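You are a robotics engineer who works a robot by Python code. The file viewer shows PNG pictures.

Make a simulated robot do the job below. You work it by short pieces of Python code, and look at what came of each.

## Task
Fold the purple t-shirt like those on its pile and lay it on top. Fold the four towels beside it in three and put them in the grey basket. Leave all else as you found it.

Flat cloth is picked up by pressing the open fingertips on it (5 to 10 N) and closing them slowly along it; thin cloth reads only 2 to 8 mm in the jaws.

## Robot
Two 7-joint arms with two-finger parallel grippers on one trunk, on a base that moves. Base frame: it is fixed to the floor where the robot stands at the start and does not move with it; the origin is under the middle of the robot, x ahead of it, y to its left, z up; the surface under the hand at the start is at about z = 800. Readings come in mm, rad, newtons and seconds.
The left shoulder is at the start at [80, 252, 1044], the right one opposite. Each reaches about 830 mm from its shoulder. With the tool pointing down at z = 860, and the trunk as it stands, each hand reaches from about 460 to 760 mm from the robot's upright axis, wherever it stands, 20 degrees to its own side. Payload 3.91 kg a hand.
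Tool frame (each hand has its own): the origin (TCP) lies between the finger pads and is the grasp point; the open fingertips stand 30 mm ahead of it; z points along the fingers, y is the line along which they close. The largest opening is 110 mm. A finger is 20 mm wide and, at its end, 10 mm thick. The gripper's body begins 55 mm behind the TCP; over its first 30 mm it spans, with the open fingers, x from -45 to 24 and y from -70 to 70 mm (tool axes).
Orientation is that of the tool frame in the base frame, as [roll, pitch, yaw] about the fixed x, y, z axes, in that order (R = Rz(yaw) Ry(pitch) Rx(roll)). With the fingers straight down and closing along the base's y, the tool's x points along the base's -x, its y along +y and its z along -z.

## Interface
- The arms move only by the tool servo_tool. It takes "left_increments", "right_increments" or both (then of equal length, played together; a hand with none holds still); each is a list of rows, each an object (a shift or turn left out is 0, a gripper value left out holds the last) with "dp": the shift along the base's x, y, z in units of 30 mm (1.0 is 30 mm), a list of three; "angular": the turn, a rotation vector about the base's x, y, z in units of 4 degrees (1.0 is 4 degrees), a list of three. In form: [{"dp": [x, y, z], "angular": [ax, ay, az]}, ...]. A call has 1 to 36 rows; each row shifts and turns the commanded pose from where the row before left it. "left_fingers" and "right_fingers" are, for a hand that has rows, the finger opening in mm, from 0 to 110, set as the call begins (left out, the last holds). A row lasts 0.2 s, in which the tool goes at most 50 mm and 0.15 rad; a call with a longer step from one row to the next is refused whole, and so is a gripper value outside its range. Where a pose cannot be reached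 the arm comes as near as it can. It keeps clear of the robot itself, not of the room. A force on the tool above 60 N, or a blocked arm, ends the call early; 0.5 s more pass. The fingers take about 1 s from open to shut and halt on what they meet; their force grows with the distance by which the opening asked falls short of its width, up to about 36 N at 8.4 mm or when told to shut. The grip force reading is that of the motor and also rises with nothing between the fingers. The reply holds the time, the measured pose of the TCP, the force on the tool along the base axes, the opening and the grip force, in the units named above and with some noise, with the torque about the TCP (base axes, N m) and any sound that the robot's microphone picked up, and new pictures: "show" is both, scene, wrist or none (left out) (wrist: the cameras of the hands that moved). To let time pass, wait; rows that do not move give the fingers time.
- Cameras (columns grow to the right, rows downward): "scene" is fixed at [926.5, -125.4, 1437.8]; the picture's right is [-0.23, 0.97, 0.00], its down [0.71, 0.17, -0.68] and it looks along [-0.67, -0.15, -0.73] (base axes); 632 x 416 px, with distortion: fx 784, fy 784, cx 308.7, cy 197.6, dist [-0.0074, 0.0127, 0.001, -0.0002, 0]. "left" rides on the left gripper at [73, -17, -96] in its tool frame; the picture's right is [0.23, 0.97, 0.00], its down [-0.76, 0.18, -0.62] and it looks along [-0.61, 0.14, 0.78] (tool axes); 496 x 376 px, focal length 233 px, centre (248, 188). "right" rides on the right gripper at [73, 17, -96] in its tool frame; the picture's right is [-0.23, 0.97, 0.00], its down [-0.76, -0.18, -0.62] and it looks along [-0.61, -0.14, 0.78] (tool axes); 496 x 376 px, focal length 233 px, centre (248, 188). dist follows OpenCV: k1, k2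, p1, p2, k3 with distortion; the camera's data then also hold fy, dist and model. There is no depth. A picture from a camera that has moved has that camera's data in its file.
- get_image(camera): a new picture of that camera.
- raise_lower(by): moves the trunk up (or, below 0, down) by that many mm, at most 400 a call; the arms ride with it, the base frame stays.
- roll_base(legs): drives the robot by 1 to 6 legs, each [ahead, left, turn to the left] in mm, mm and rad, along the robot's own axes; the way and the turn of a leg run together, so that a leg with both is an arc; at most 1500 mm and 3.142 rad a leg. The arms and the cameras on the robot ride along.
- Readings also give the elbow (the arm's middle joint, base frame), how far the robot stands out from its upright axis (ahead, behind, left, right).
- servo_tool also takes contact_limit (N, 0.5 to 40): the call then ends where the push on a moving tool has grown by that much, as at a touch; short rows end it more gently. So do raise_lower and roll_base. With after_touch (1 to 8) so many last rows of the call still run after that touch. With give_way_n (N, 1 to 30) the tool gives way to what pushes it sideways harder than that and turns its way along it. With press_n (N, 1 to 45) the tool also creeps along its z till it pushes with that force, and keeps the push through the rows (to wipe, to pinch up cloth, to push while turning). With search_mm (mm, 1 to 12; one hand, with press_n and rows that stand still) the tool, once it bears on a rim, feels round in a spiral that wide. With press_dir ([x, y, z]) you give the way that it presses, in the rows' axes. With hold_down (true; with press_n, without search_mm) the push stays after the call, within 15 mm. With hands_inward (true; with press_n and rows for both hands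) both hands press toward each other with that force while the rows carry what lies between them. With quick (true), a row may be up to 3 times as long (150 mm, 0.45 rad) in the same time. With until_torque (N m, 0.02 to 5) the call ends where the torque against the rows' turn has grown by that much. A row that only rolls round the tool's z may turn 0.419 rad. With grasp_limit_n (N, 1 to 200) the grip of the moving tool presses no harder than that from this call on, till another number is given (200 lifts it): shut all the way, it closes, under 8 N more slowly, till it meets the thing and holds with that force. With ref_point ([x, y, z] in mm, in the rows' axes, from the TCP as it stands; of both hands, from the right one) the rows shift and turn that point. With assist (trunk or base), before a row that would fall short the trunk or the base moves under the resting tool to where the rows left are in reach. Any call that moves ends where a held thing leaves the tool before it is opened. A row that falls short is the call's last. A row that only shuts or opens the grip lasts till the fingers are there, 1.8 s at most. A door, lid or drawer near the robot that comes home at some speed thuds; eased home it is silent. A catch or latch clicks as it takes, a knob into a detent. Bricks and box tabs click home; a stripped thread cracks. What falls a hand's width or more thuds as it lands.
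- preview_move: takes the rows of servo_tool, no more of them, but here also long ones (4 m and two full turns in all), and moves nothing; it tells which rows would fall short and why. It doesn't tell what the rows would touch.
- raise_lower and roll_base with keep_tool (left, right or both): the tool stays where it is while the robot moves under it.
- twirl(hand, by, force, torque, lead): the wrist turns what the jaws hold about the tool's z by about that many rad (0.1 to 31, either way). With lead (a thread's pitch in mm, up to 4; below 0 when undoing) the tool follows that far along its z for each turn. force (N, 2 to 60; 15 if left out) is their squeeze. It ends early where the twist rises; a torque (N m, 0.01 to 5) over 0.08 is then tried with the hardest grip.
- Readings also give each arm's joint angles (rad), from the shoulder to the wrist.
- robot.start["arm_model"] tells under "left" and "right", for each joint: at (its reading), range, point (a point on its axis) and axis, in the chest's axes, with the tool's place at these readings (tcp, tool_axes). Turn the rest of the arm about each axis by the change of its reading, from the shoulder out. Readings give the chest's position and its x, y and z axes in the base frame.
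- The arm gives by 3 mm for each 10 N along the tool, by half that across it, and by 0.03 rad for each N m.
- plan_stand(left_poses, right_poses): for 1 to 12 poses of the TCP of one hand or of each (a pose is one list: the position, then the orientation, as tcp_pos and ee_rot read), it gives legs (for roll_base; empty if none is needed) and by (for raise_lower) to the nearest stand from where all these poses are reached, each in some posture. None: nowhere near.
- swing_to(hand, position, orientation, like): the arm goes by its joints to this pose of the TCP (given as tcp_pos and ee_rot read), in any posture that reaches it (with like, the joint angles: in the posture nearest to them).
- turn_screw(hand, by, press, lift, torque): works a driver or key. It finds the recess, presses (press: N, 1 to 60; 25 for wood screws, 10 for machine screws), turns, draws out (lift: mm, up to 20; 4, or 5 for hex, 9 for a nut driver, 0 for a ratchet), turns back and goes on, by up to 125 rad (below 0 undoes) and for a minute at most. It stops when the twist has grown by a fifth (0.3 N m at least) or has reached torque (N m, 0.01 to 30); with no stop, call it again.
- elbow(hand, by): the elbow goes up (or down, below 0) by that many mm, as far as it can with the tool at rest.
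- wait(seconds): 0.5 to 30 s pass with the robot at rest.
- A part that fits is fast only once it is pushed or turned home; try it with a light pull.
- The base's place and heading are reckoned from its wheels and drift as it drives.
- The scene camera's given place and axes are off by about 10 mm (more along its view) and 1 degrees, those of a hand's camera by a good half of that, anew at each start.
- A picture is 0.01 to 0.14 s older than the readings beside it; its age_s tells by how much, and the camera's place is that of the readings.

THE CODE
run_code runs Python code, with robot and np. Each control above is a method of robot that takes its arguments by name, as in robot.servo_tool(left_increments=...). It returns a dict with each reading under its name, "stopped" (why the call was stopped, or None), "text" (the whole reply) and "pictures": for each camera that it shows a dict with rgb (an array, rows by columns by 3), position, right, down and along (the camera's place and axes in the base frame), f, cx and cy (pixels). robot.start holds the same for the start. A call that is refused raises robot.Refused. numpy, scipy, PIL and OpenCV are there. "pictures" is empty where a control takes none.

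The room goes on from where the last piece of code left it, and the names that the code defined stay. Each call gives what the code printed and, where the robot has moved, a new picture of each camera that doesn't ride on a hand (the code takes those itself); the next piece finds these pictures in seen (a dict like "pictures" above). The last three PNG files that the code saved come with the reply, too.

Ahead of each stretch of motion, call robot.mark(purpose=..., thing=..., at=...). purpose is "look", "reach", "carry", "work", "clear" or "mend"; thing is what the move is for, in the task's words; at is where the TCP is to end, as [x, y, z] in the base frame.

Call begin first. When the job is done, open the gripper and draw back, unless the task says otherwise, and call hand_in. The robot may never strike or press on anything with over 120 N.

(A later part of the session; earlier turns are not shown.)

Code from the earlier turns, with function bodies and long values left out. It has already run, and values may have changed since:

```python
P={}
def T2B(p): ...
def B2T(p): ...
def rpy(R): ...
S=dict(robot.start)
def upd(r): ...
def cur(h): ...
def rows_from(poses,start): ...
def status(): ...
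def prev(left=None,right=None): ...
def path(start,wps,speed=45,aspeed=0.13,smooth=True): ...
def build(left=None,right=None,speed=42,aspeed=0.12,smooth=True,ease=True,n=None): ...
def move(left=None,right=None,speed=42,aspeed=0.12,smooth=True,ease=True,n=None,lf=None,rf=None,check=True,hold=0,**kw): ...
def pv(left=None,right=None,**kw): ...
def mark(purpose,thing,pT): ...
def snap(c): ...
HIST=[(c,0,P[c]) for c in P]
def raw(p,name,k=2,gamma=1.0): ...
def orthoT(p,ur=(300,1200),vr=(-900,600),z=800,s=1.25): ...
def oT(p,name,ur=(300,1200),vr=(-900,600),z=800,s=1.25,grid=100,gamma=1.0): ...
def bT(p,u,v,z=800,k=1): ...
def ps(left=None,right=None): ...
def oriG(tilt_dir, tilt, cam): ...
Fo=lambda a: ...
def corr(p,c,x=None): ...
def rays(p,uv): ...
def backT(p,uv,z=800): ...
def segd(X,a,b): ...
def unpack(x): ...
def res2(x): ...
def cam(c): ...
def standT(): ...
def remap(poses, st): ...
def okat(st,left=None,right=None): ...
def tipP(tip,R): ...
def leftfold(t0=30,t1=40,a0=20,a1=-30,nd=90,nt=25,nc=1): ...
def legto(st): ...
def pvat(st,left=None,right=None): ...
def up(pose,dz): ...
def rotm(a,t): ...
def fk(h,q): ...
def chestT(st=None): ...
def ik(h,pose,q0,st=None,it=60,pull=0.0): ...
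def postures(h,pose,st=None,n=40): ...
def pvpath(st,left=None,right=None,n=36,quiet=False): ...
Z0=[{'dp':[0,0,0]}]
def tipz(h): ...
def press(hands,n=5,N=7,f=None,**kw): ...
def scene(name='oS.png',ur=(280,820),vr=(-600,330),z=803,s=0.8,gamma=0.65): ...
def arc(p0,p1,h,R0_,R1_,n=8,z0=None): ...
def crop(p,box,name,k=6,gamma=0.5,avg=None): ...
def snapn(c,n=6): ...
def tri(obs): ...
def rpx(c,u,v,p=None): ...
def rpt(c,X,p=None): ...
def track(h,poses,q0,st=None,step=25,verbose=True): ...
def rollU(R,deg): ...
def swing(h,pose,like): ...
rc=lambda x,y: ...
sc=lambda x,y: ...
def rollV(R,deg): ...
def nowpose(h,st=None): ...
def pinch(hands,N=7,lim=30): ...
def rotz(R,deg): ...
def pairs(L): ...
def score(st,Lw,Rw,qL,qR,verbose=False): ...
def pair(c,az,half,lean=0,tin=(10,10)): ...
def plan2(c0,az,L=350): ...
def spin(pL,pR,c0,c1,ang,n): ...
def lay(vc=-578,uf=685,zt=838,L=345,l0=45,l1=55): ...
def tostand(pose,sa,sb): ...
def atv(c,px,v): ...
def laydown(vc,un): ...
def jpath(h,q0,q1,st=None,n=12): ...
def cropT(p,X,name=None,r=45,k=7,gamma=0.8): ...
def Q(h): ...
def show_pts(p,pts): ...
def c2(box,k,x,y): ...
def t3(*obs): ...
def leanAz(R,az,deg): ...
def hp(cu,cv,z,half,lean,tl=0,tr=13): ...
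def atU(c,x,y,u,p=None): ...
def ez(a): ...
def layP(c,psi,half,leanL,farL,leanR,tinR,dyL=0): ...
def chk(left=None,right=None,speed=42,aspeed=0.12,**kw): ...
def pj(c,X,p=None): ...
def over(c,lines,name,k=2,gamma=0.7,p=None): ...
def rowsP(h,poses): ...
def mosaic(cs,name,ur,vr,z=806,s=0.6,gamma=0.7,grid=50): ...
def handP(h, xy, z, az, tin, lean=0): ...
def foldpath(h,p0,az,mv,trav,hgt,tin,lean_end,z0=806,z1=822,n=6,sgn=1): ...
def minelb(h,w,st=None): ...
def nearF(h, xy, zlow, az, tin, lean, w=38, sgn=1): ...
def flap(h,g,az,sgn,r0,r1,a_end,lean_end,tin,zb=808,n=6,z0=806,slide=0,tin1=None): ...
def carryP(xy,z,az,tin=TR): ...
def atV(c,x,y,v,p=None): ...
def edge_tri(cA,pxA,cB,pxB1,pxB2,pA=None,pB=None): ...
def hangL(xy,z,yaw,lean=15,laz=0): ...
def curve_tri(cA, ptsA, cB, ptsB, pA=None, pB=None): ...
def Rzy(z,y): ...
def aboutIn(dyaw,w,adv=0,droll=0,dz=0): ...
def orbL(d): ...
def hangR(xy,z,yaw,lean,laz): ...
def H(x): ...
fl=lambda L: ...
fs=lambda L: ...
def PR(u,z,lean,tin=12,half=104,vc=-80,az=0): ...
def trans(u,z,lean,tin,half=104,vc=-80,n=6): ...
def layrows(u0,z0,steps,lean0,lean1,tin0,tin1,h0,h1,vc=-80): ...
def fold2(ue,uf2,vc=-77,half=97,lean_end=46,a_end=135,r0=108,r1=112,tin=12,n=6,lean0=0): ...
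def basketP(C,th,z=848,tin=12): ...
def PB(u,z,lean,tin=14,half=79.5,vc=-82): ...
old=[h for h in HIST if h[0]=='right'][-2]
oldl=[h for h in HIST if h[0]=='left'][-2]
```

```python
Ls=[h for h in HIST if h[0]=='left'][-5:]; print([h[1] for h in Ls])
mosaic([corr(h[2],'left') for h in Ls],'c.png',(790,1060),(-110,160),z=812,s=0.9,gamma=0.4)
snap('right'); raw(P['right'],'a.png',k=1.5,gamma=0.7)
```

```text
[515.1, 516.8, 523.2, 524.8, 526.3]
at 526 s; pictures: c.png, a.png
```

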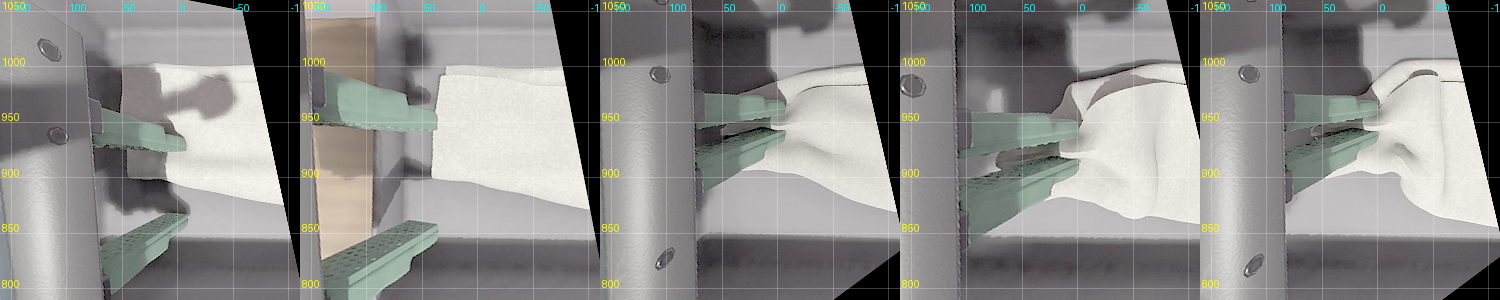

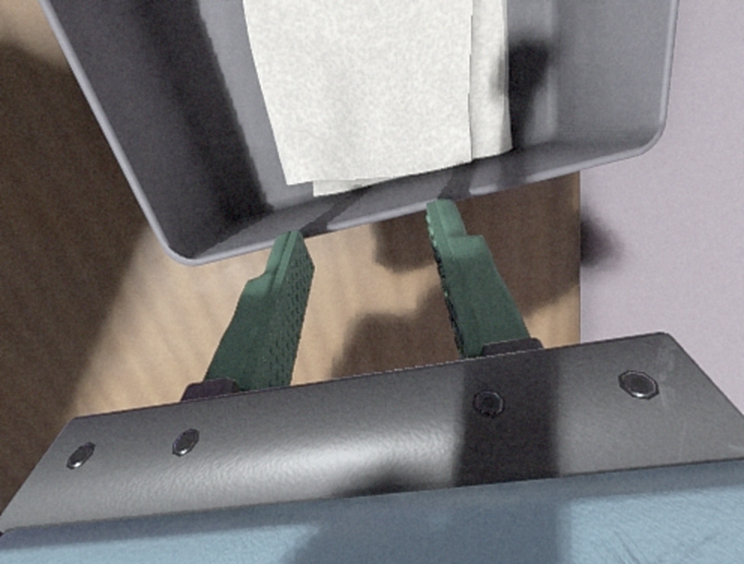

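```python
r=press(['left'],n=5,N=4,f=52)
r=move(left=[handP('left',[948,8],860,0,14,4),handP('left',[925,55],930,0,16,8)],speed=30,hold=2); status()
for c in ['left','right']: snap(c)
raw(P['left'],'a.png',k=2,gamma=1.0)
mosaic([cam('left'),cam('right')],'c.png',(790,1060),(-200,180),z=820,s=0.6,gamma=1.0)
```

```text
press None [('left', array([953.3,   5.1, 827.6]), array([1.2, 0.3, 4.1]), 51.4, 0.0)]
t 529.7 stopped None base [188.8, -170.6, -0.405] trunk [-356.0, 158.0] out [730.0, 300.0, 430.0, 420.0]
left T [920.7  63.7 956.6] F [0.1 0.  0.1] w 51.7 g 0.0 q [2.0, 0.37, -1.19, 1.045, -1.684, 1.543, -0.948] elb [ 634.  266. 1070.]
right T [ 895.9 -172.5  928.1] F [-0.5 -0.1 -0.1] w 49.8 g 0.1 q [2.063, 0.356, -1.435, 1.178, -1.588, 1.401, -0.773] elb [ 640. -421. 1083.]
at 530 s; pictures: scene, a.png, c.png
```

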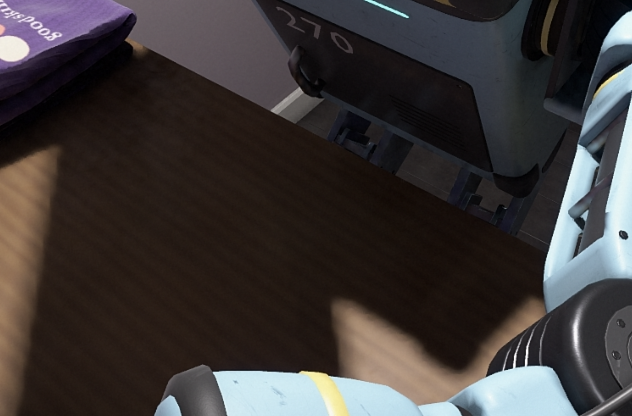

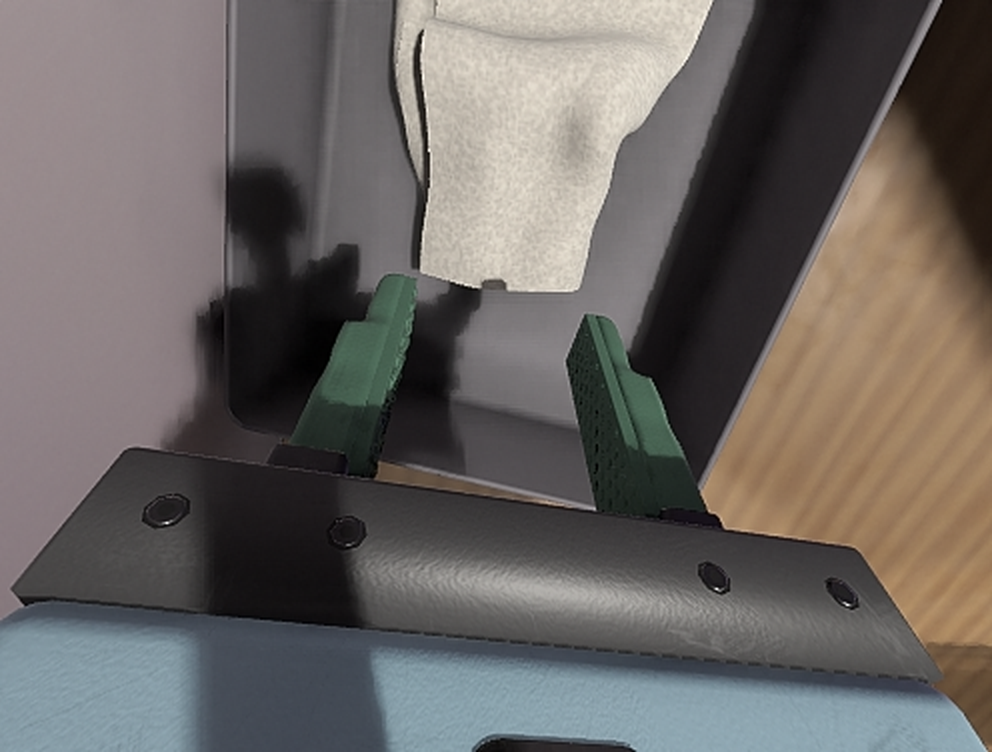

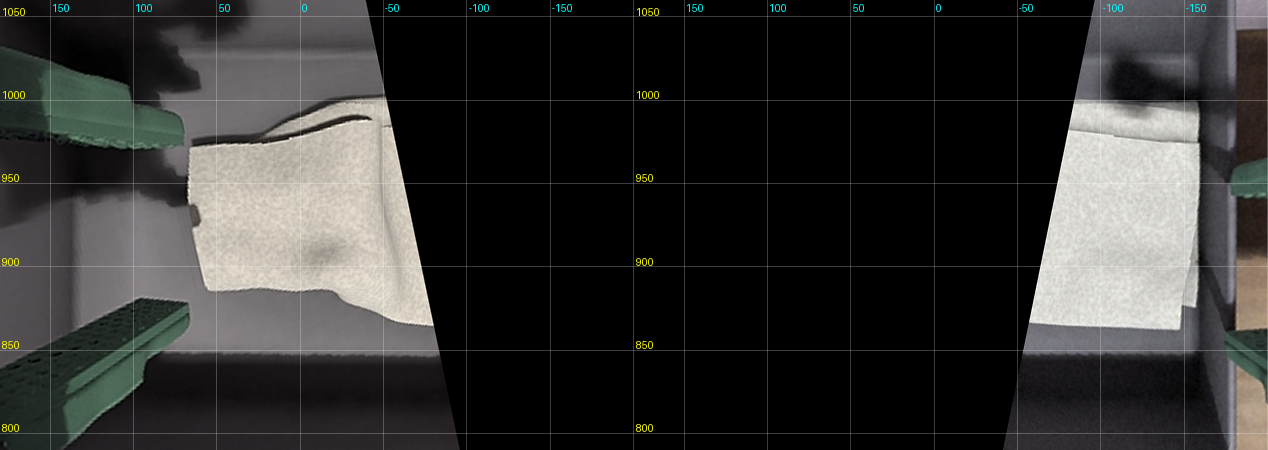

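```python
mark('mend','white towel',[962,57,855])
w=[handP('left',[950,52],880,0,14,8),handP('left',[963,50],848,0,14,6)]
print(chk(left=w+[handP('left',[964,50],822,0,14,5)],speed=30)[:250])
r=move(left=w,speed=30,lf=24,hold=1); status()
a=snapn('left',4); raw(a,'a.png',k=2,gamma=0.8); P['left']=a
mosaic([cam('left')],'c.png',(860,1030),(-40,120),z=828,s=0.3,gamma=0.8)
```

```text
every row is in reach
t 531.1 stopped None base [188.8, -170.6, -0.405] trunk [-356.0, 158.0] out [770.0, 300.0, 350.0, 420.0]
left T [960.   58.1 876.8] F [-0.1  0.3  0.4] w 24.4 g 0.1 q [1.96, 0.154, -1.237, 0.579, -1.719, 1.435, -1.208] elb [ 646.  195. 1054.]
right T [ 895.8 -172.2  928.3] F [-0.4 -0.1  0. ] w 49.8 g 0.0 q [2.063, 0.356, -1.435, 1.178, -1.588, 1.401, -0.773] elb [ 640. -421. 1083.]
at 531 s; pictures: scene, a.png, c.png
```

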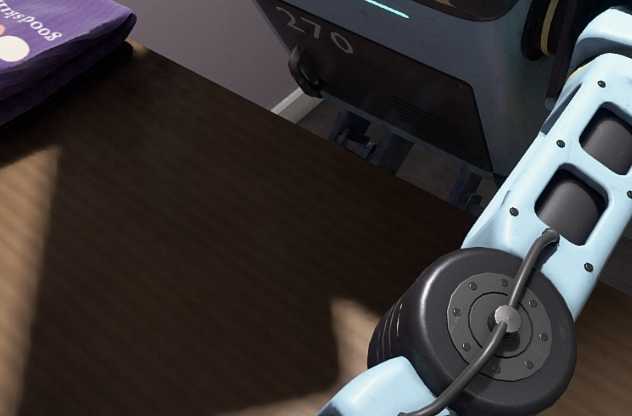

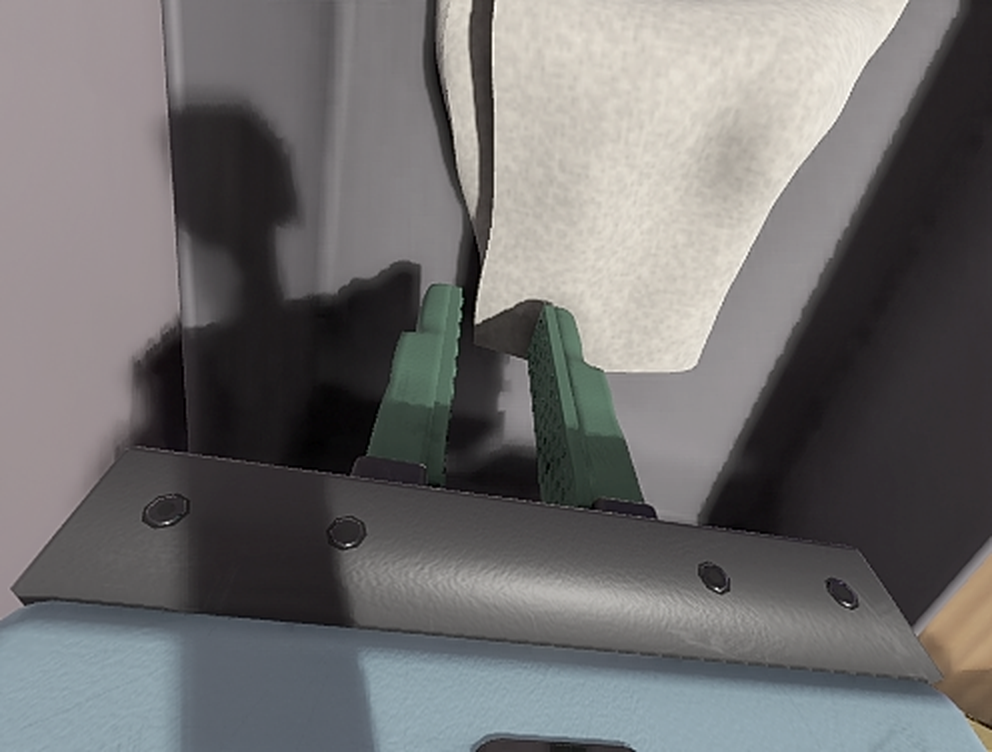

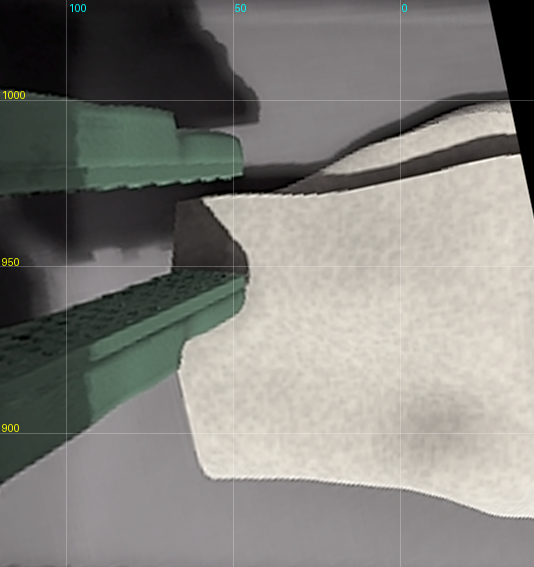

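```python
r=move(left=[handP('left',[963,54],826,0,14,5)],speed=12); status()
r=press(['left'],n=3,N=3.5)
snap('left'); raw(P['left'],'a.png',k=1.5,gamma=0.7)
r=press(['left'],n=5,N=3.5,f=0,grasp_limit_n=200)
snap('left'); raw(P['left'],'b.png',k=1.5,gamma=0.7)
```

```text
t 532.3 stopped None base [188.8, -170.6, -0.405] trunk [-356.0, 158.0] out [770.0, 300.0, 340.0, 420.0]
left T [960.7  60.7 855.6] F [-0.   0.1  1. ] w 24.4 g 0.0 q [1.941, 0.12, -1.237, 0.492, -1.714, 1.414, -1.253] elb [ 645.  184. 1048.]
right T [ 895.7 -172.3  928.3] F [-0.5 -0.  -0.1] w 49.8 g 0.1 q [2.063, 0.356, -1.435, 1.178, -1.588, 1.401, -0.773] elb [ 640. -421. 1083.]
press None [('left', array([962.8,  53.2, 824.6]), array([0. , 0. , 1.8]), 24.4, 0.0)]
press None [('left', array([962.6,  53.4, 821.4]), array([-0.4,  0.6,  3.4]), 2.7, 35.6)]
at 536 s; pictures: scene, a.png, b.png
```

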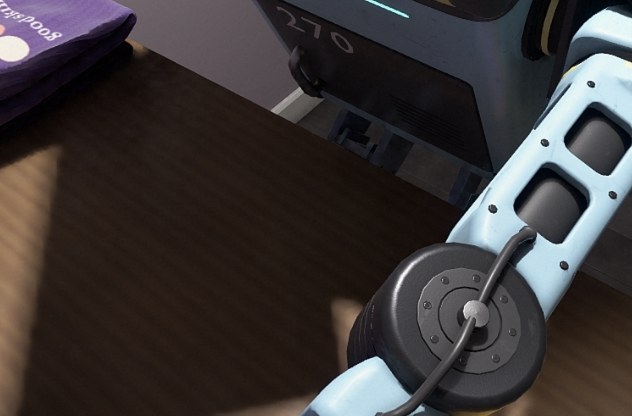

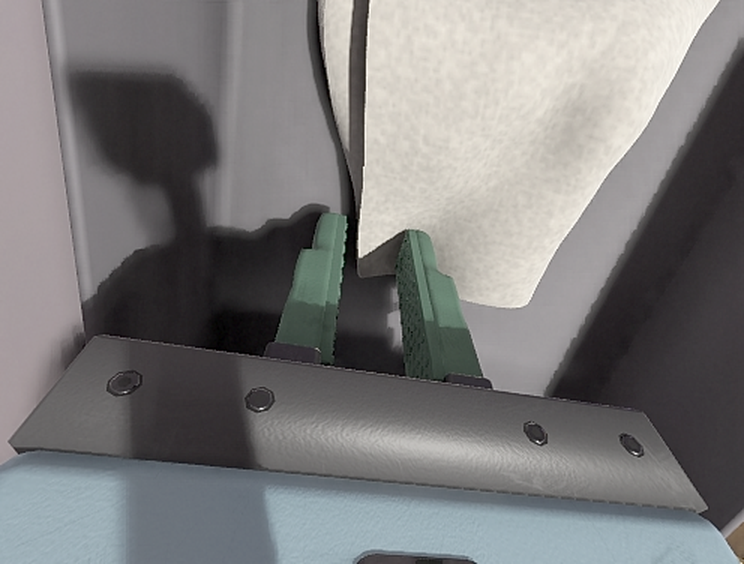

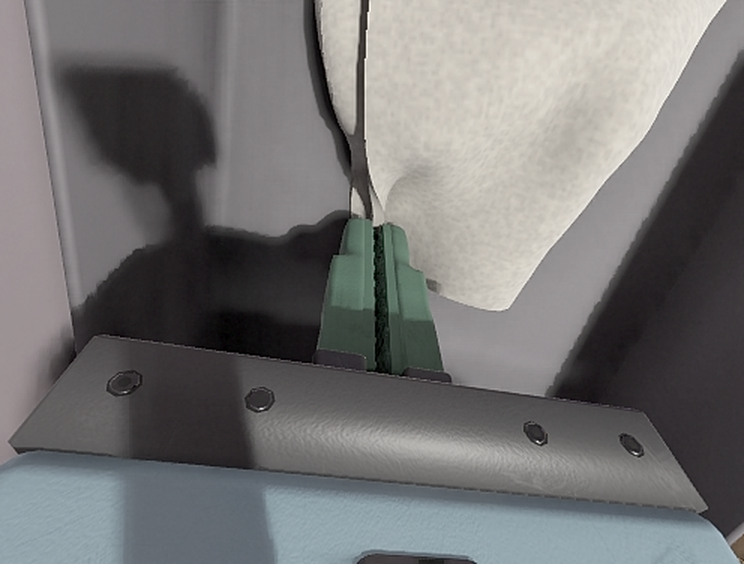

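```python
wl=[handP('left',[958,70],830,0,12,6),handP('left',[950,108],836,0,10,8)]
wr=[handP('right',[925,-130],895,0,12,8),handP('right',[950,-105],862,0,10,7)]
print(chk(wl,wr,speed=20)[:250])
r=move(wl,wr,speed=20,rf=24,hold=2); status()
a=snapn('right',4); raw(a,'a.png',k=2,gamma=0.9); P['right']=a; snap('left')
mosaic([cam('left'),cam('right')],'c.png',(790,1060),(-200,180),z=822,s=0.6,gamma=1.0)
```

```text
every row is in reach
t 537.7 stopped None base [188.8, -170.6, -0.405] trunk [-356.0, 158.0] out [750.0, 300.0, 420.0, 310.0]
left T [945.8 112.9 863.9] F [ 0.1 -0.3  0.1] w 2.7 g 36.0 q [1.911, 0.356, -1.272, 0.869, -1.765, 1.421, -1.117] elb [ 632.  261. 1039.]
right T [ 946.8 -110.8  891.9] F [-0.7 -0.1  0.1] w 25.8 g 0.0 q [2.053, -0.066, -1.463, 0.485, -1.604, 1.381, -1.038] elb [ 647. -281. 1079.]
at 538 s; pictures: scene, a.png, c.png
```

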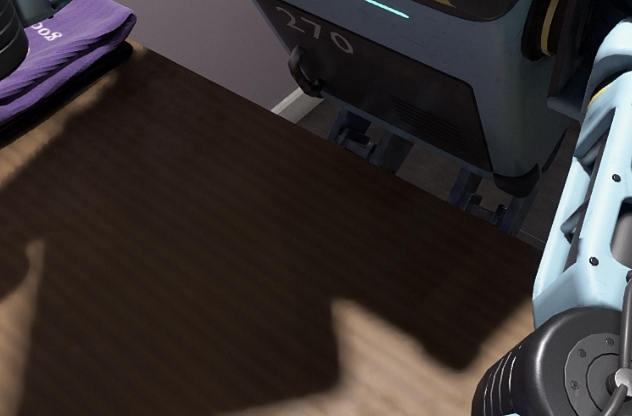

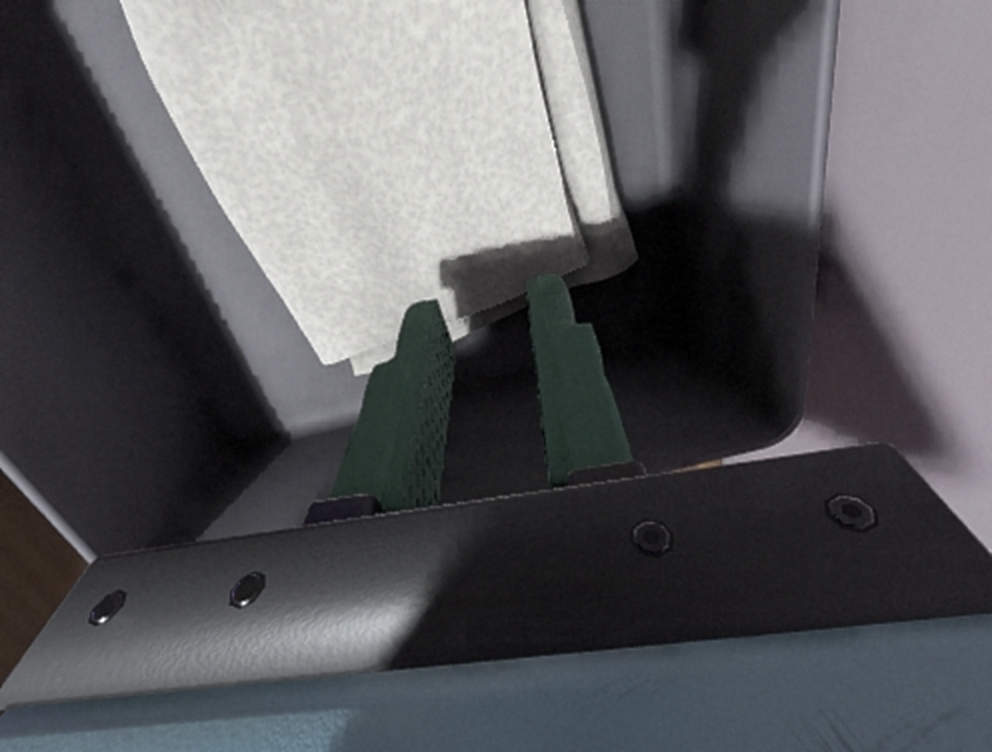

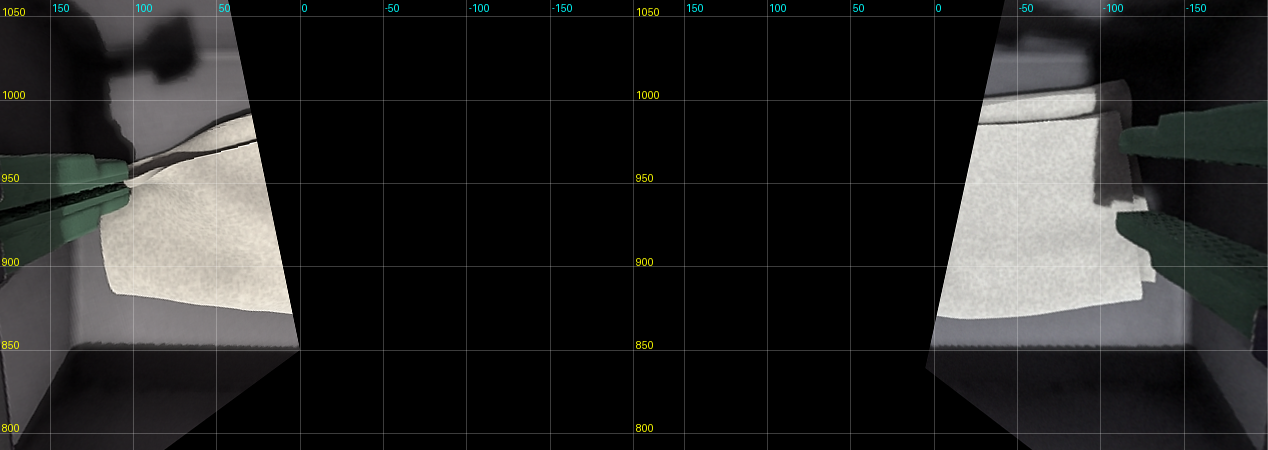

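```python
r=upd(robot.roll_base(legs=[[20,12,0]],keep_tool='both')); status(); print(standT())
for ln in (5,7,9):
    print(ln,chk(right=[handP('right',[980,-98],848,0,10,ln),handP('right',[984,-97],818,0,10,ln)],speed=20)[:120])
a=snapn('right',4); P['right']=a
mosaic([cam('right')],'c.png',(900,1050),(-170,-20),z=822,s=0.25,gamma=0.7)
```

```text
t 539.5 stopped None base [216.9, -169.3, -0.407] trunk [-356.0, 159.0] out [730.0, 300.0, 440.0, 330.0]
left T [946.6 113.4 864.1] F [-0.1  0.2  0.1] w 2.7 g 36.0 q [1.892, 0.408, -1.278, 1.026, -1.775, 1.429, -1.012] elb [ 646.  290. 1034.]
right T [ 947.  -110.7  891.8] F [-0.7 -0.1 -0.1] w 25.8 g 0.1 q [2.04, 0.093, -1.477, 0.799, -1.621, 1.382, -0.88] elb [ 671. -321. 1074.]
(np.float64(266.4185475031776), np.float64(-68.7695975435156), np.float64(0.18061773817549745))
5 right hand would fall short: row 3, 4 (row 3: the arm is stretched; short by 10.0 mm and 0.017 rad; the last pose is in 
7 right hand would fall short: row 3, 4 (row 3: the arm is stretched; short by 5.0 mm and 0.0 rad; the last pose is in rea
9 every row is in reach
at 540 s; pictures: scene, c.png
```

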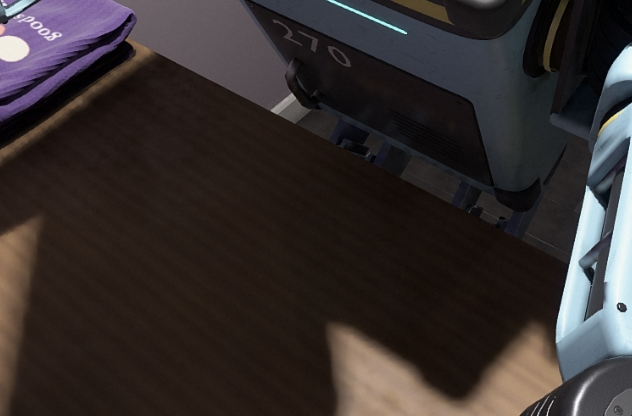

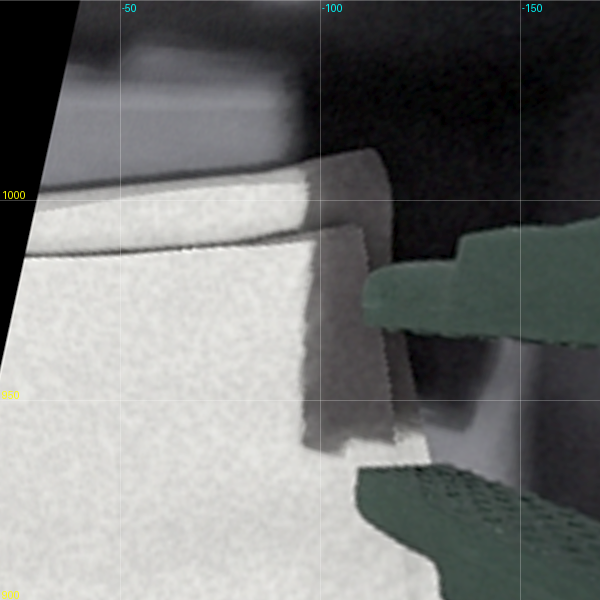

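```python
r=move(right=[handP('right',[978,-97],846,0,10,9),handP('right',[982,-97],823,0,10,9)],speed=20); status()
r=press(['right'],n=3,N=3)
snap('right'); raw(P['right'],'a.png',k=1.5,gamma=0.6)
r=press(['right'],n=5,N=2.5,f=0,grasp_limit_n=200)
snap('right'); raw(P['right'],'b.png',k=1.5,gamma=0.6)
```

```text
t 541.0 stopped None base [216.9, -169.3, -0.407] trunk [-356.0, 159.0] out [760.0, 300.0, 440.0, 310.0]
left T [946.7 113.3 864.1] F [ 0.2 -0.1  0.1] w 2.7 g 36.6 q [1.892, 0.408, -1.278, 1.026, -1.775, 1.429, -1.012] elb [ 646.  290. 1034.]
right T [ 977.  -102.4  852.5] F [-0.5  0.2  1.8] w 23.7 g 0.0 q [1.997, -0.124, -1.475, 0.349, -1.625, 1.293, -1.122] elb [ 662. -249. 1060.]
press None [('right', array([981.4, -97.3, 823. ]), array([-0.2,  0.2,  2.1]), 23.7, 0.1)]
press None [('right', array([981.5, -96.8, 821.9]), array([-0.8,  0.6,  2.4]), 3.6, 14.6)]
at 548 s; pictures: scene, a.png, b.png
```

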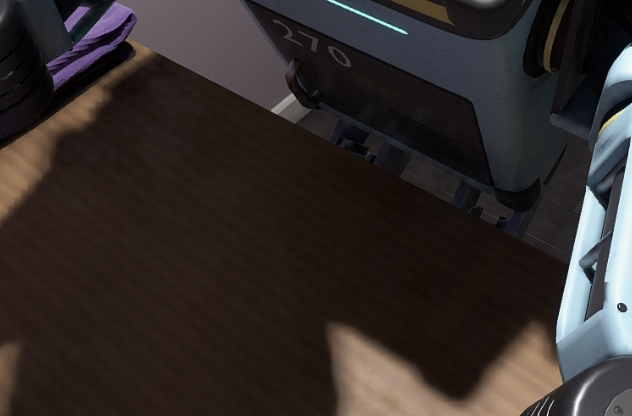

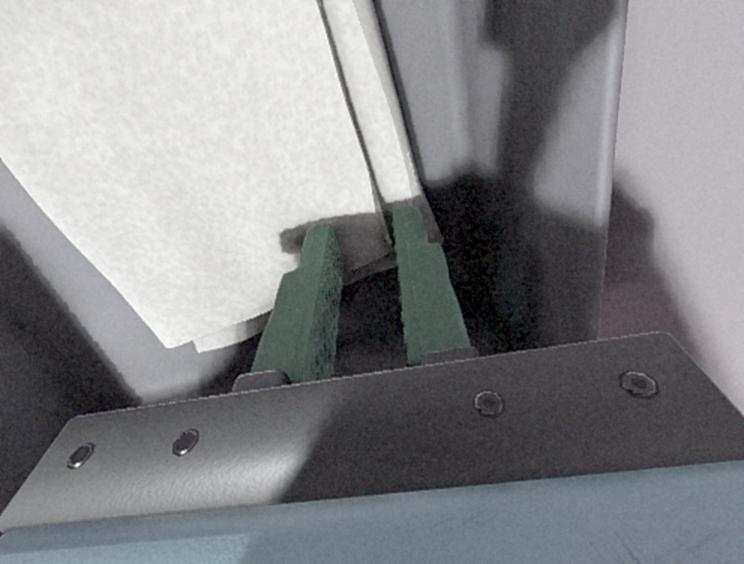

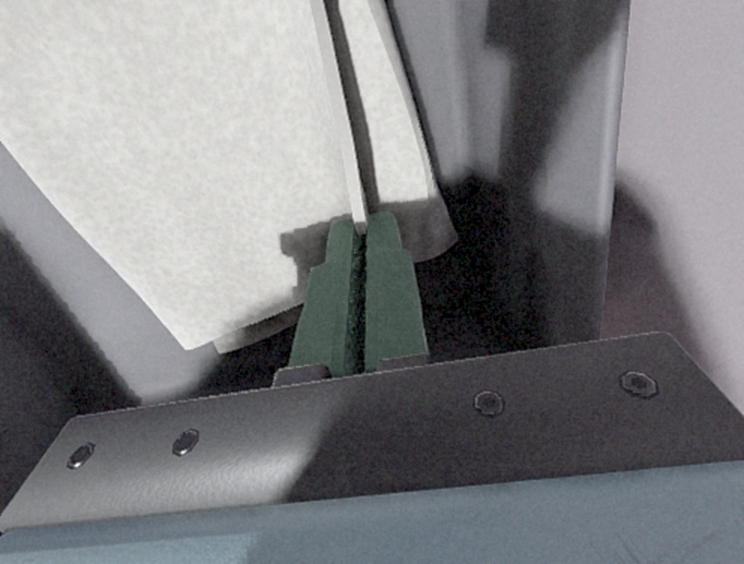

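```python
mark('mend','white towel',[880,0,1235])
r=upd(robot.servo_tool(right_increments=Z0*2,right_fingers=0,grasp_limit_n=200)); print(S['right_width'],S['right_grasp_force'])
wl=[handP('left',[940,105],862,0,11,10)]; wr=[handP('right',[960,-96],858,0,11,10)]
for u,z,ln in ((905,925,14),(885,1040,18),(880,1210,24)):
    a,b=PR(u,z,ln,12,102,2); wl.append(a); wr.append(b)
print(chk(wl,wr,speed=36)[:200])
r=move(wl,wr,speed=36,hold=4); status()
for c in ['left','right']: snap(c)
raw(P['right'],'a.png',k=1.5,gamma=0.7); raw(P['left'],'b.png',k=1.5,gamma=0.7)
```

```text
3.6 14.6
every row is in reach
t 551.8 stopped None base [216.9, -169.2, -0.407] trunk [-356.0, 159.0] out [640.0, 300.0, 460.0, 370.0]
left T [ 867.9  110.2 1235.9] F [ 0.1  0.2 -0.3] w 2.5 g 36.3 q [2.471, 0.487, -1.147, 1.241, -1.587, 1.794, -0.817] elb [ 616.  315. 1214.]
right T [ 868.1 -106.4 1234.9] F [-0.6 -0.1 -0.5] w 3.4 g 12.9 q [2.555, 0.194, -1.283, 1.087, -1.552, 1.681, -0.658] elb [ 633. -356. 1245.]
at 552 s; pictures: scene, a.png, b.png
```

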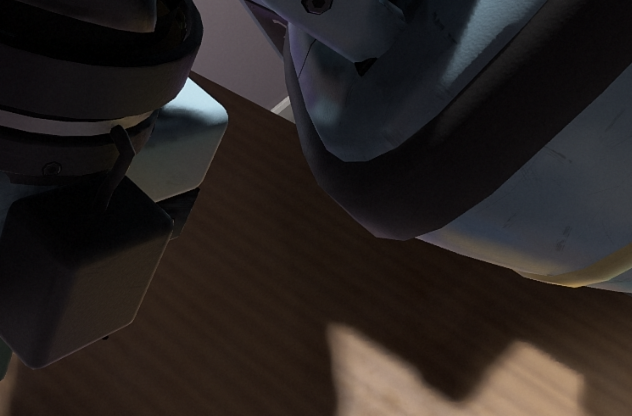

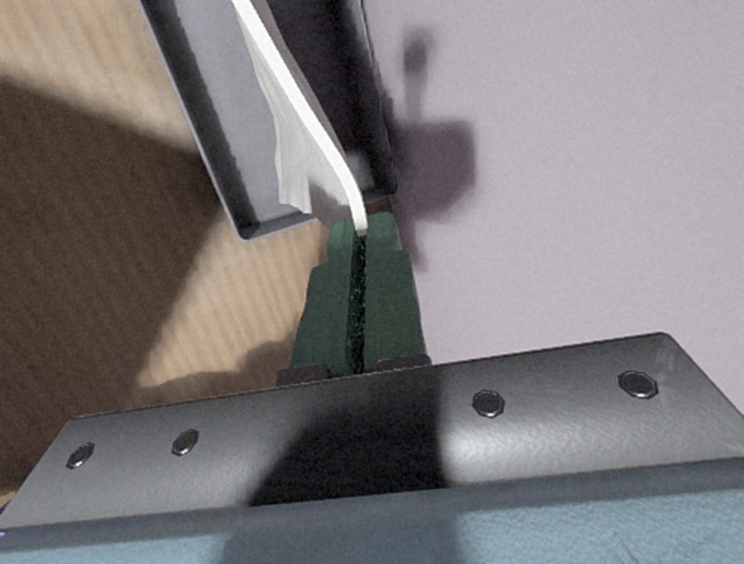

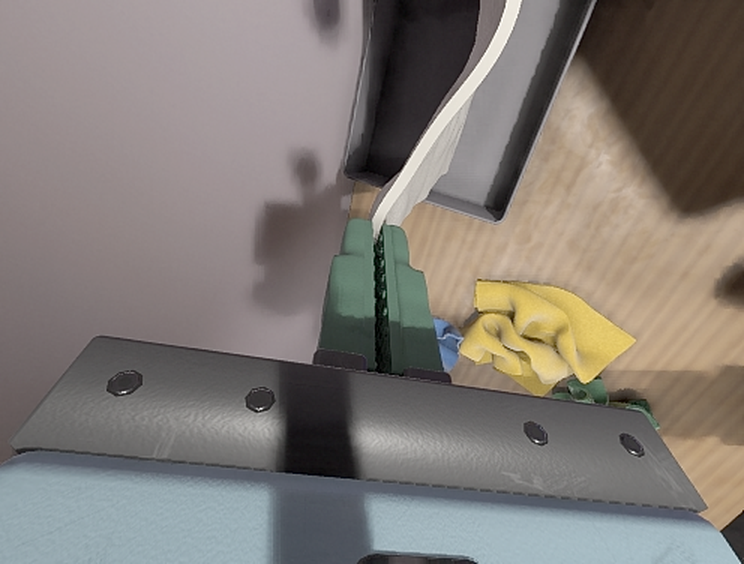

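```python
W=[PR(790,1228,18,13,105,2),PR(680,1232,6,15,107,-10),PR(585,1215,-6,17,107,-66)]
print(chk([a for a,b in W],[b for a,b in W],speed=36)[:300])
r=move([a for a,b in W],[b for a,b in W],speed=36); status()
r=upd(robot.roll_base(legs=[legto((102,-69,0))])); status(); print(standT(),tipz('left'),tipz('right'))
for c in ['scene','left','right']: snap(c)
raw(P['right'],'a.png',k=1.2,gamma=0.7); raw(P['left'],'b.png',k=1.2,gamma=0.7)
```

```text
right hand would fall short: row 5, 6, 7, 8, 9, 10 (row 5: the arm would meet the robot's body; short by 7.0 mm and 0.017 rad; the last pose is in reach with the trunk moved by 50.0 mm; with assist the robot looks for a place from which the rows are in reach)
right hand would fall short: row 5, 6, 7, 8, 9, 10 (row 5: the arm would meet the robot's body; short by 7.0 mm and 0.017 rad; the last pose is in reach with the trunk moved by 50.0 mm; with assist the robot looks for a place from which the rows are in reach)
Traceback (most recent call last):
  File "code251", line 3, in <module>
    r=move([a for a,b in W],[b for a,b in W],speed=36); status()
  File "code5", line 42, in move
    if check!='warn': raise RuntimeError('not in reach')
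                      ^^^^^^^^^^^^^^^^^^^^^^^^^^^^^^^^^^
RuntimeError: not in reach
at 554 s; pictures: scene
```

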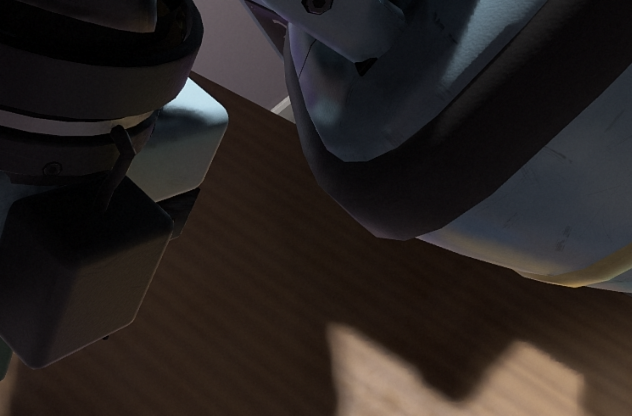

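```python
r=upd(robot.roll_base(legs=[legto((102,-69,0))])); status(); print(standT(),tipz('left'),tipz('right'))
r=upd(robot.raise_lower(by=50)); status()
W=[PR(640,1245,14,14,106,-50),PR(520,1222,2,16,107,-68),PR(412,1200,-8,17,107,-69)]
t=chk([a for a,b in W],[b for a,b in W],speed=36); print(t[:300])
if 'every' in t:
    r=move([a for a,b in W],[b for a,b in W],speed=32,hold=4); status()
for c in ['scene','left','right']: snap(c)
raw(P['right'],'a.png',k=1.2,gamma=0.7); raw(P['left'],'b.png',k=1.2,gamma=0.7)
```

```text
t 557.6 stopped None base [62.1, -107.7, -0.412] trunk [-356.0, 159.0] out [640.0, 300.0, 460.0, 370.0]
left T [ 706.2  107.7 1236.1] F [ 0.1 -0.2 -0.3] w 2.5 g 36.4 q [2.471, 0.485, -1.148, 1.236, -1.587, 1.794, -0.819] elb [ 454.  313. 1214.]
right T [ 705.6 -108.9 1235.1] F [-0.7 -0.4 -0.6] w 3.4 g 13.4 q [2.555, 0.194, -1.283, 1.084, -1.552, 1.682, -0.66] elb [ 468. -358. 1245.]
(np.float64(99.89470534256522), np.float64(-74.00505283102007), np.float64(-0.10586115938991442)) [ 718.07585906  101.51992575 1209.25573736] [ 717.71157048 -102.64402188 1208.35169292]
t 558.9 stopped None base [61.9, -107.6, -0.412] trunk [-406.0, 109.0] out [640.0, 290.0, 460.0, 360.0]
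left T [ 706.2  107.4 1284.2] F [-0.1  0.3 -0.7] w 2.5 g 35.9 q [2.377, 0.456, -1.114, 1.187, -1.63, 1.806, -0.85] elb [ 450.  304. 1260.]
right T [ 705.7 -108.8 1282.7] F [-0.6 -0.2 -1.9] w 3.4 g 13.2 q [2.466, 0.169, -1.264, 1.03, -1.583, 1.688, -0.696] elb [ 461. -350. 1291.]
every row is in reach
t 562.2 stopped None base [61.8, -107.6, -0.412] trunk [-406.0, 109.0] out [400.0, 290.0, 520.0, 520.0]
left T [ 415.3   46.9 1230.6] F [ 0.1  0.2 -0.4] w 2.5 g 35.8 q [2.452, 0.693, -1.15, 2.012, -0.784, 1.705, 0.028] elb [ 407.  373. 1266.]
right T [ 414.7 -184.8 1231.1] F [-0.8  0.2 -0.3] w 3.4 g 13.1 q [2.47, 0.689, -1.168, 2.012, -0.78, 1.693, 0.024] elb [ 407. -512. 1270.]
at 562 s; pictures: scene, a.png, b.png
```

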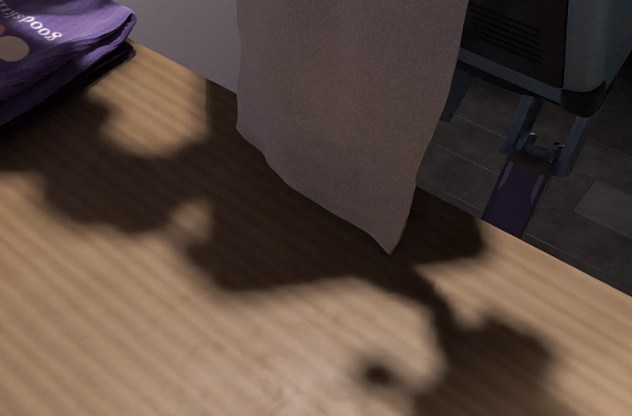

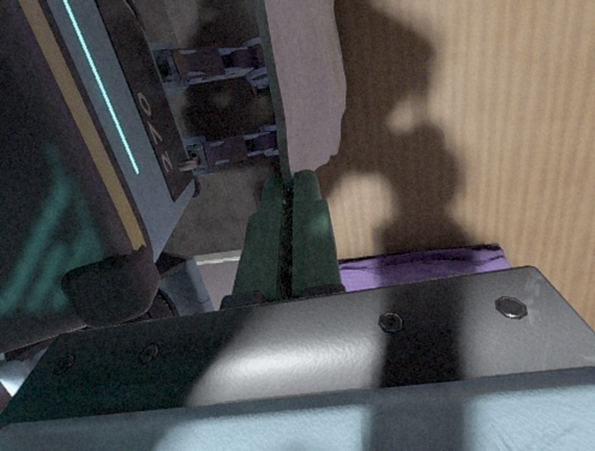

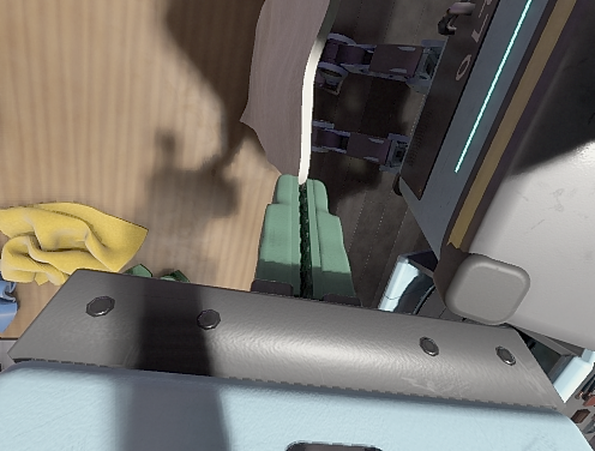

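```python
upd(robot.wait(seconds=1.0)); snap('scene'); raw(P['scene'],'a.png',k=1.3,gamma=0.7)
STEPS=[(62,-6),(68,-36),(57,-62),(46,-66),(36,-58),(25,-45),(13,-27),(4,-10)]
rows=layrows(412,1200,STEPS,-8,14,17,12,107,106,vc=-69)
print(robot.preview_move(**rows)['text'][:300])
mark('work','white towel',[716,-69,920])
r=upd(robot.servo_tool(**rows,quick=True)); status()
for c in ['scene','left','right']: snap(c)
mosaic([cam('scene'),cam('left'),cam('right')],'c.png',(400,860),(-280,120),z=806,s=0.8)
```

```text
every row is in reach
t 568.3 stopped None base [61.9, -107.6, -0.412] trunk [-406.0, 109.0] out [660.0, 290.0, 450.0, 450.0]
left T [716.1  43.4 918.2] F [ 0.1 -0.5 -0.1] w 2.5 g 36.1 q [1.923, 0.497, -1.539, 1.445, -1.735, 1.23, -0.637] elb [ 467.  314. 1111.]
right T [ 716.  -181.6  917.6] F [-0.9  0.6 -0.5] w 3.4 g 12.3 q [1.937, 0.496, -1.562, 1.445, -1.719, 1.215, -0.621] elb [ 469. -454. 1114.]
at 568 s; pictures: scene, a.png, c.png
```

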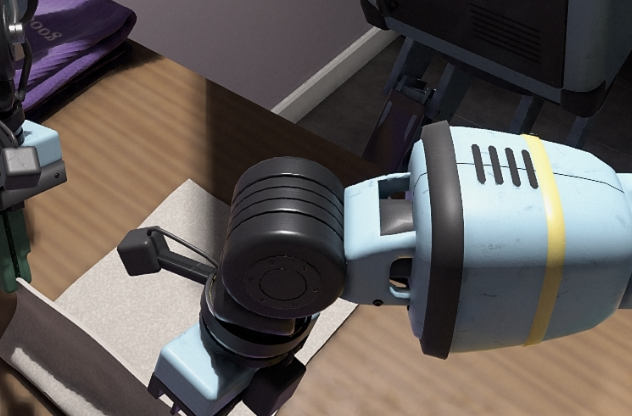

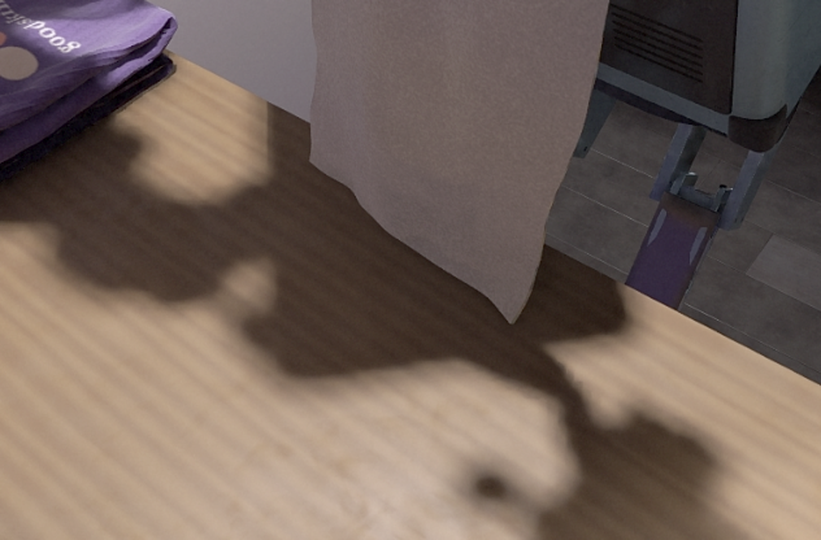

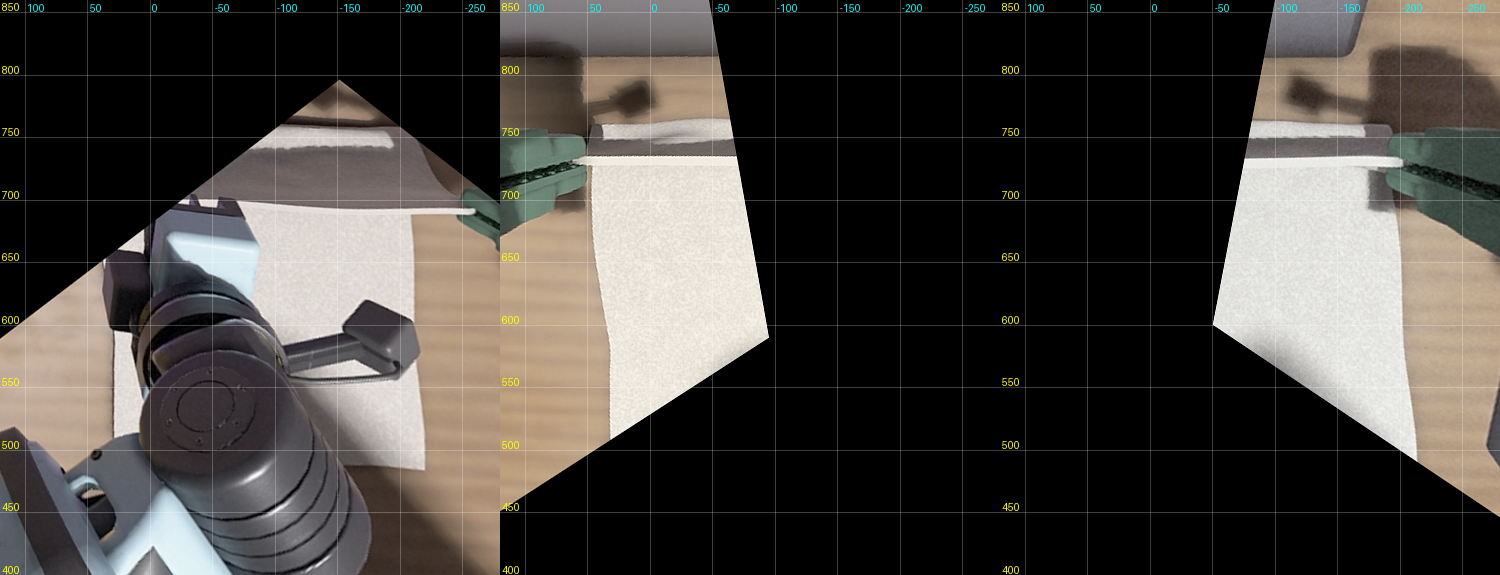

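```python
W=[PR(716,862,24,12,106,-69),PR(703,826,34,12,106,-69)]
r=move([a for a,b in W],[b for a,b in W],speed=26)
mark('clear','white towel',[690,-69,870])
a,b=PR(701,828,34,12,106,-69); r=move([a],[b],n=1,lf=14,rf=14,hold=1)
mark('reach','white towel',[615,-85,880])
W=[PR(684,852,32,12,106,-70),PR(645,872,14,12,100,-80),PR(618,858,0,12,95,-86)]
r=move([a for a,b in W],[b for a,b in W],speed=36,aspeed=0.14,hold=1); status()
for c in ['scene','left','right']: snap(c)
mosaic([cam('scene'),cam('left'),cam('right')],'c.png',(400,860),(-280,120),z=807,s=0.8)
```

```text
t 572.2 stopped None base [61.8, -107.6, -0.412] trunk [-406.0, 109.0] out [580.0, 290.0, 460.0, 480.0]
left T [618.   15.5 887.6] F [ 0.1 -0.1  0. ] w 13.4 g 0.1 q [1.868, 0.515, -1.557, 1.649, -1.623, 1.332, -0.459] elb [ 463.  320. 1095.]
right T [ 617.5 -186.2  887.5] F [-0.8  0.1 -0.1] w 14.3 g 0.1 q [1.887, 0.6, -1.587, 1.691, -1.599, 1.3, -0.49] elb [ 452. -485. 1102.]
at 572 s; pictures: scene, c.png
```

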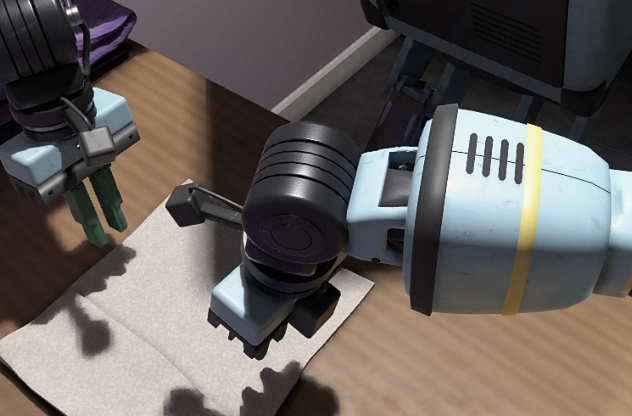

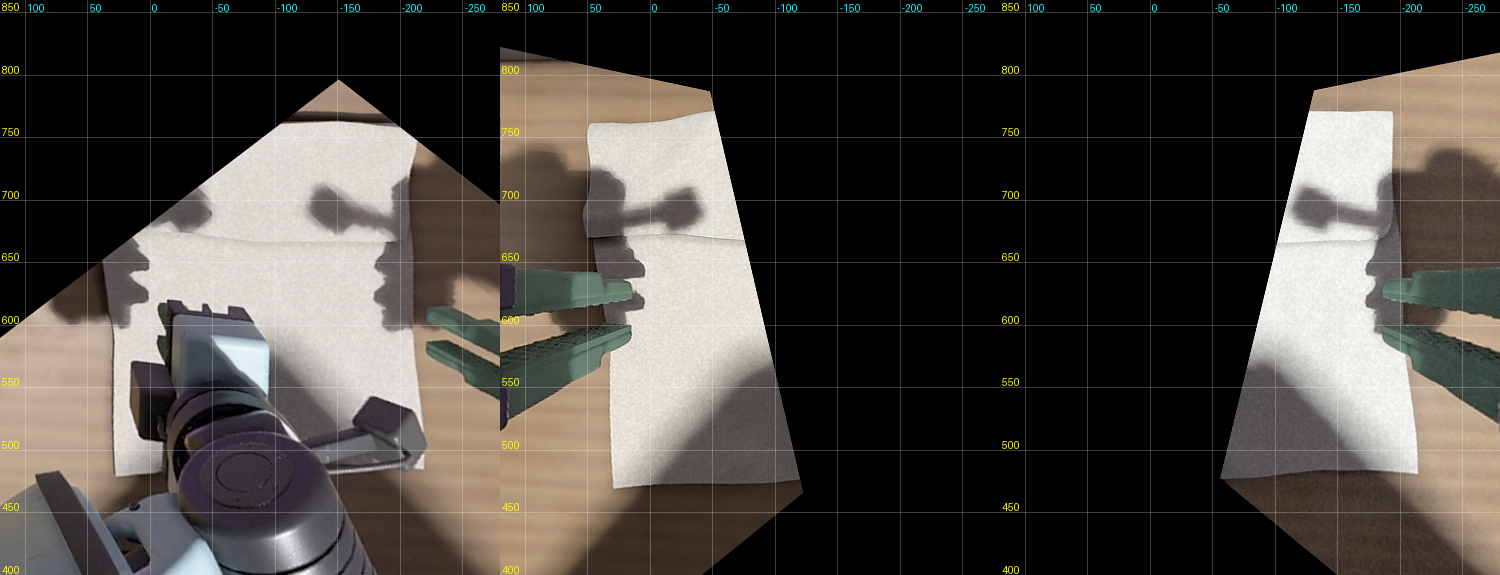

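```python
r=move([handP('left',[598,12],835,3,10),handP('left',[596,11],811,3,10)],[handP('right',[608,-179],835,3,10),handP('right',[607,-179],811,3,10)],speed=22,lf=38,rf=38)
mark('work','white towel',[602,-84,835])
r=pinch(['left','right'],N=8,lim=200); status()
for c in ['scene','left','right']: snap(c)
mosaic([cam('scene'),cam('left'),cam('right')],'c.png',(400,860),(-280,120),z=807,s=0.8)
```

```text
press None [('left', array([596.1,  11.3, 807.9]), array([-0.4,  0.8,  8.6]), 37.5, 0.0), ('right', array([ 607.5, -179.6,  806.1]), array([-1.5, -0.6,  9. ]), 38.2, 0.1)]
press None [('left', array([596.5,   9.9, 807.9]), array([ 0.9, -0.6,  7.6]), 3.9, 35.9), ('right', array([ 607.6, -179.1,  806.4]), array([-1.5,  1.4,  9.2]), 4.1, 35.6)]
t 577.1 stopped None base [61.9, -107.6, -0.412] trunk [-406.0, 109.0] out [570.0, 290.0, 460.0, 480.0]
left T [596.   15.2 837.4] F [ 0.9 -0.6  7.6] w 3.9 g 35.9 q [1.81, 0.522, -1.635, 1.709, -1.733, 1.255, -0.325] elb [ 458.  321. 1074.]
right T [ 607.8 -184.2  836. ] F [-1.5  1.4  9.2] w 4.1 g 35.6 q [1.833, 0.569, -1.66, 1.674, -1.676, 1.243, -0.518] elb [ 454. -477. 1082.]
at 577 s; pictures: scene, c.png
```

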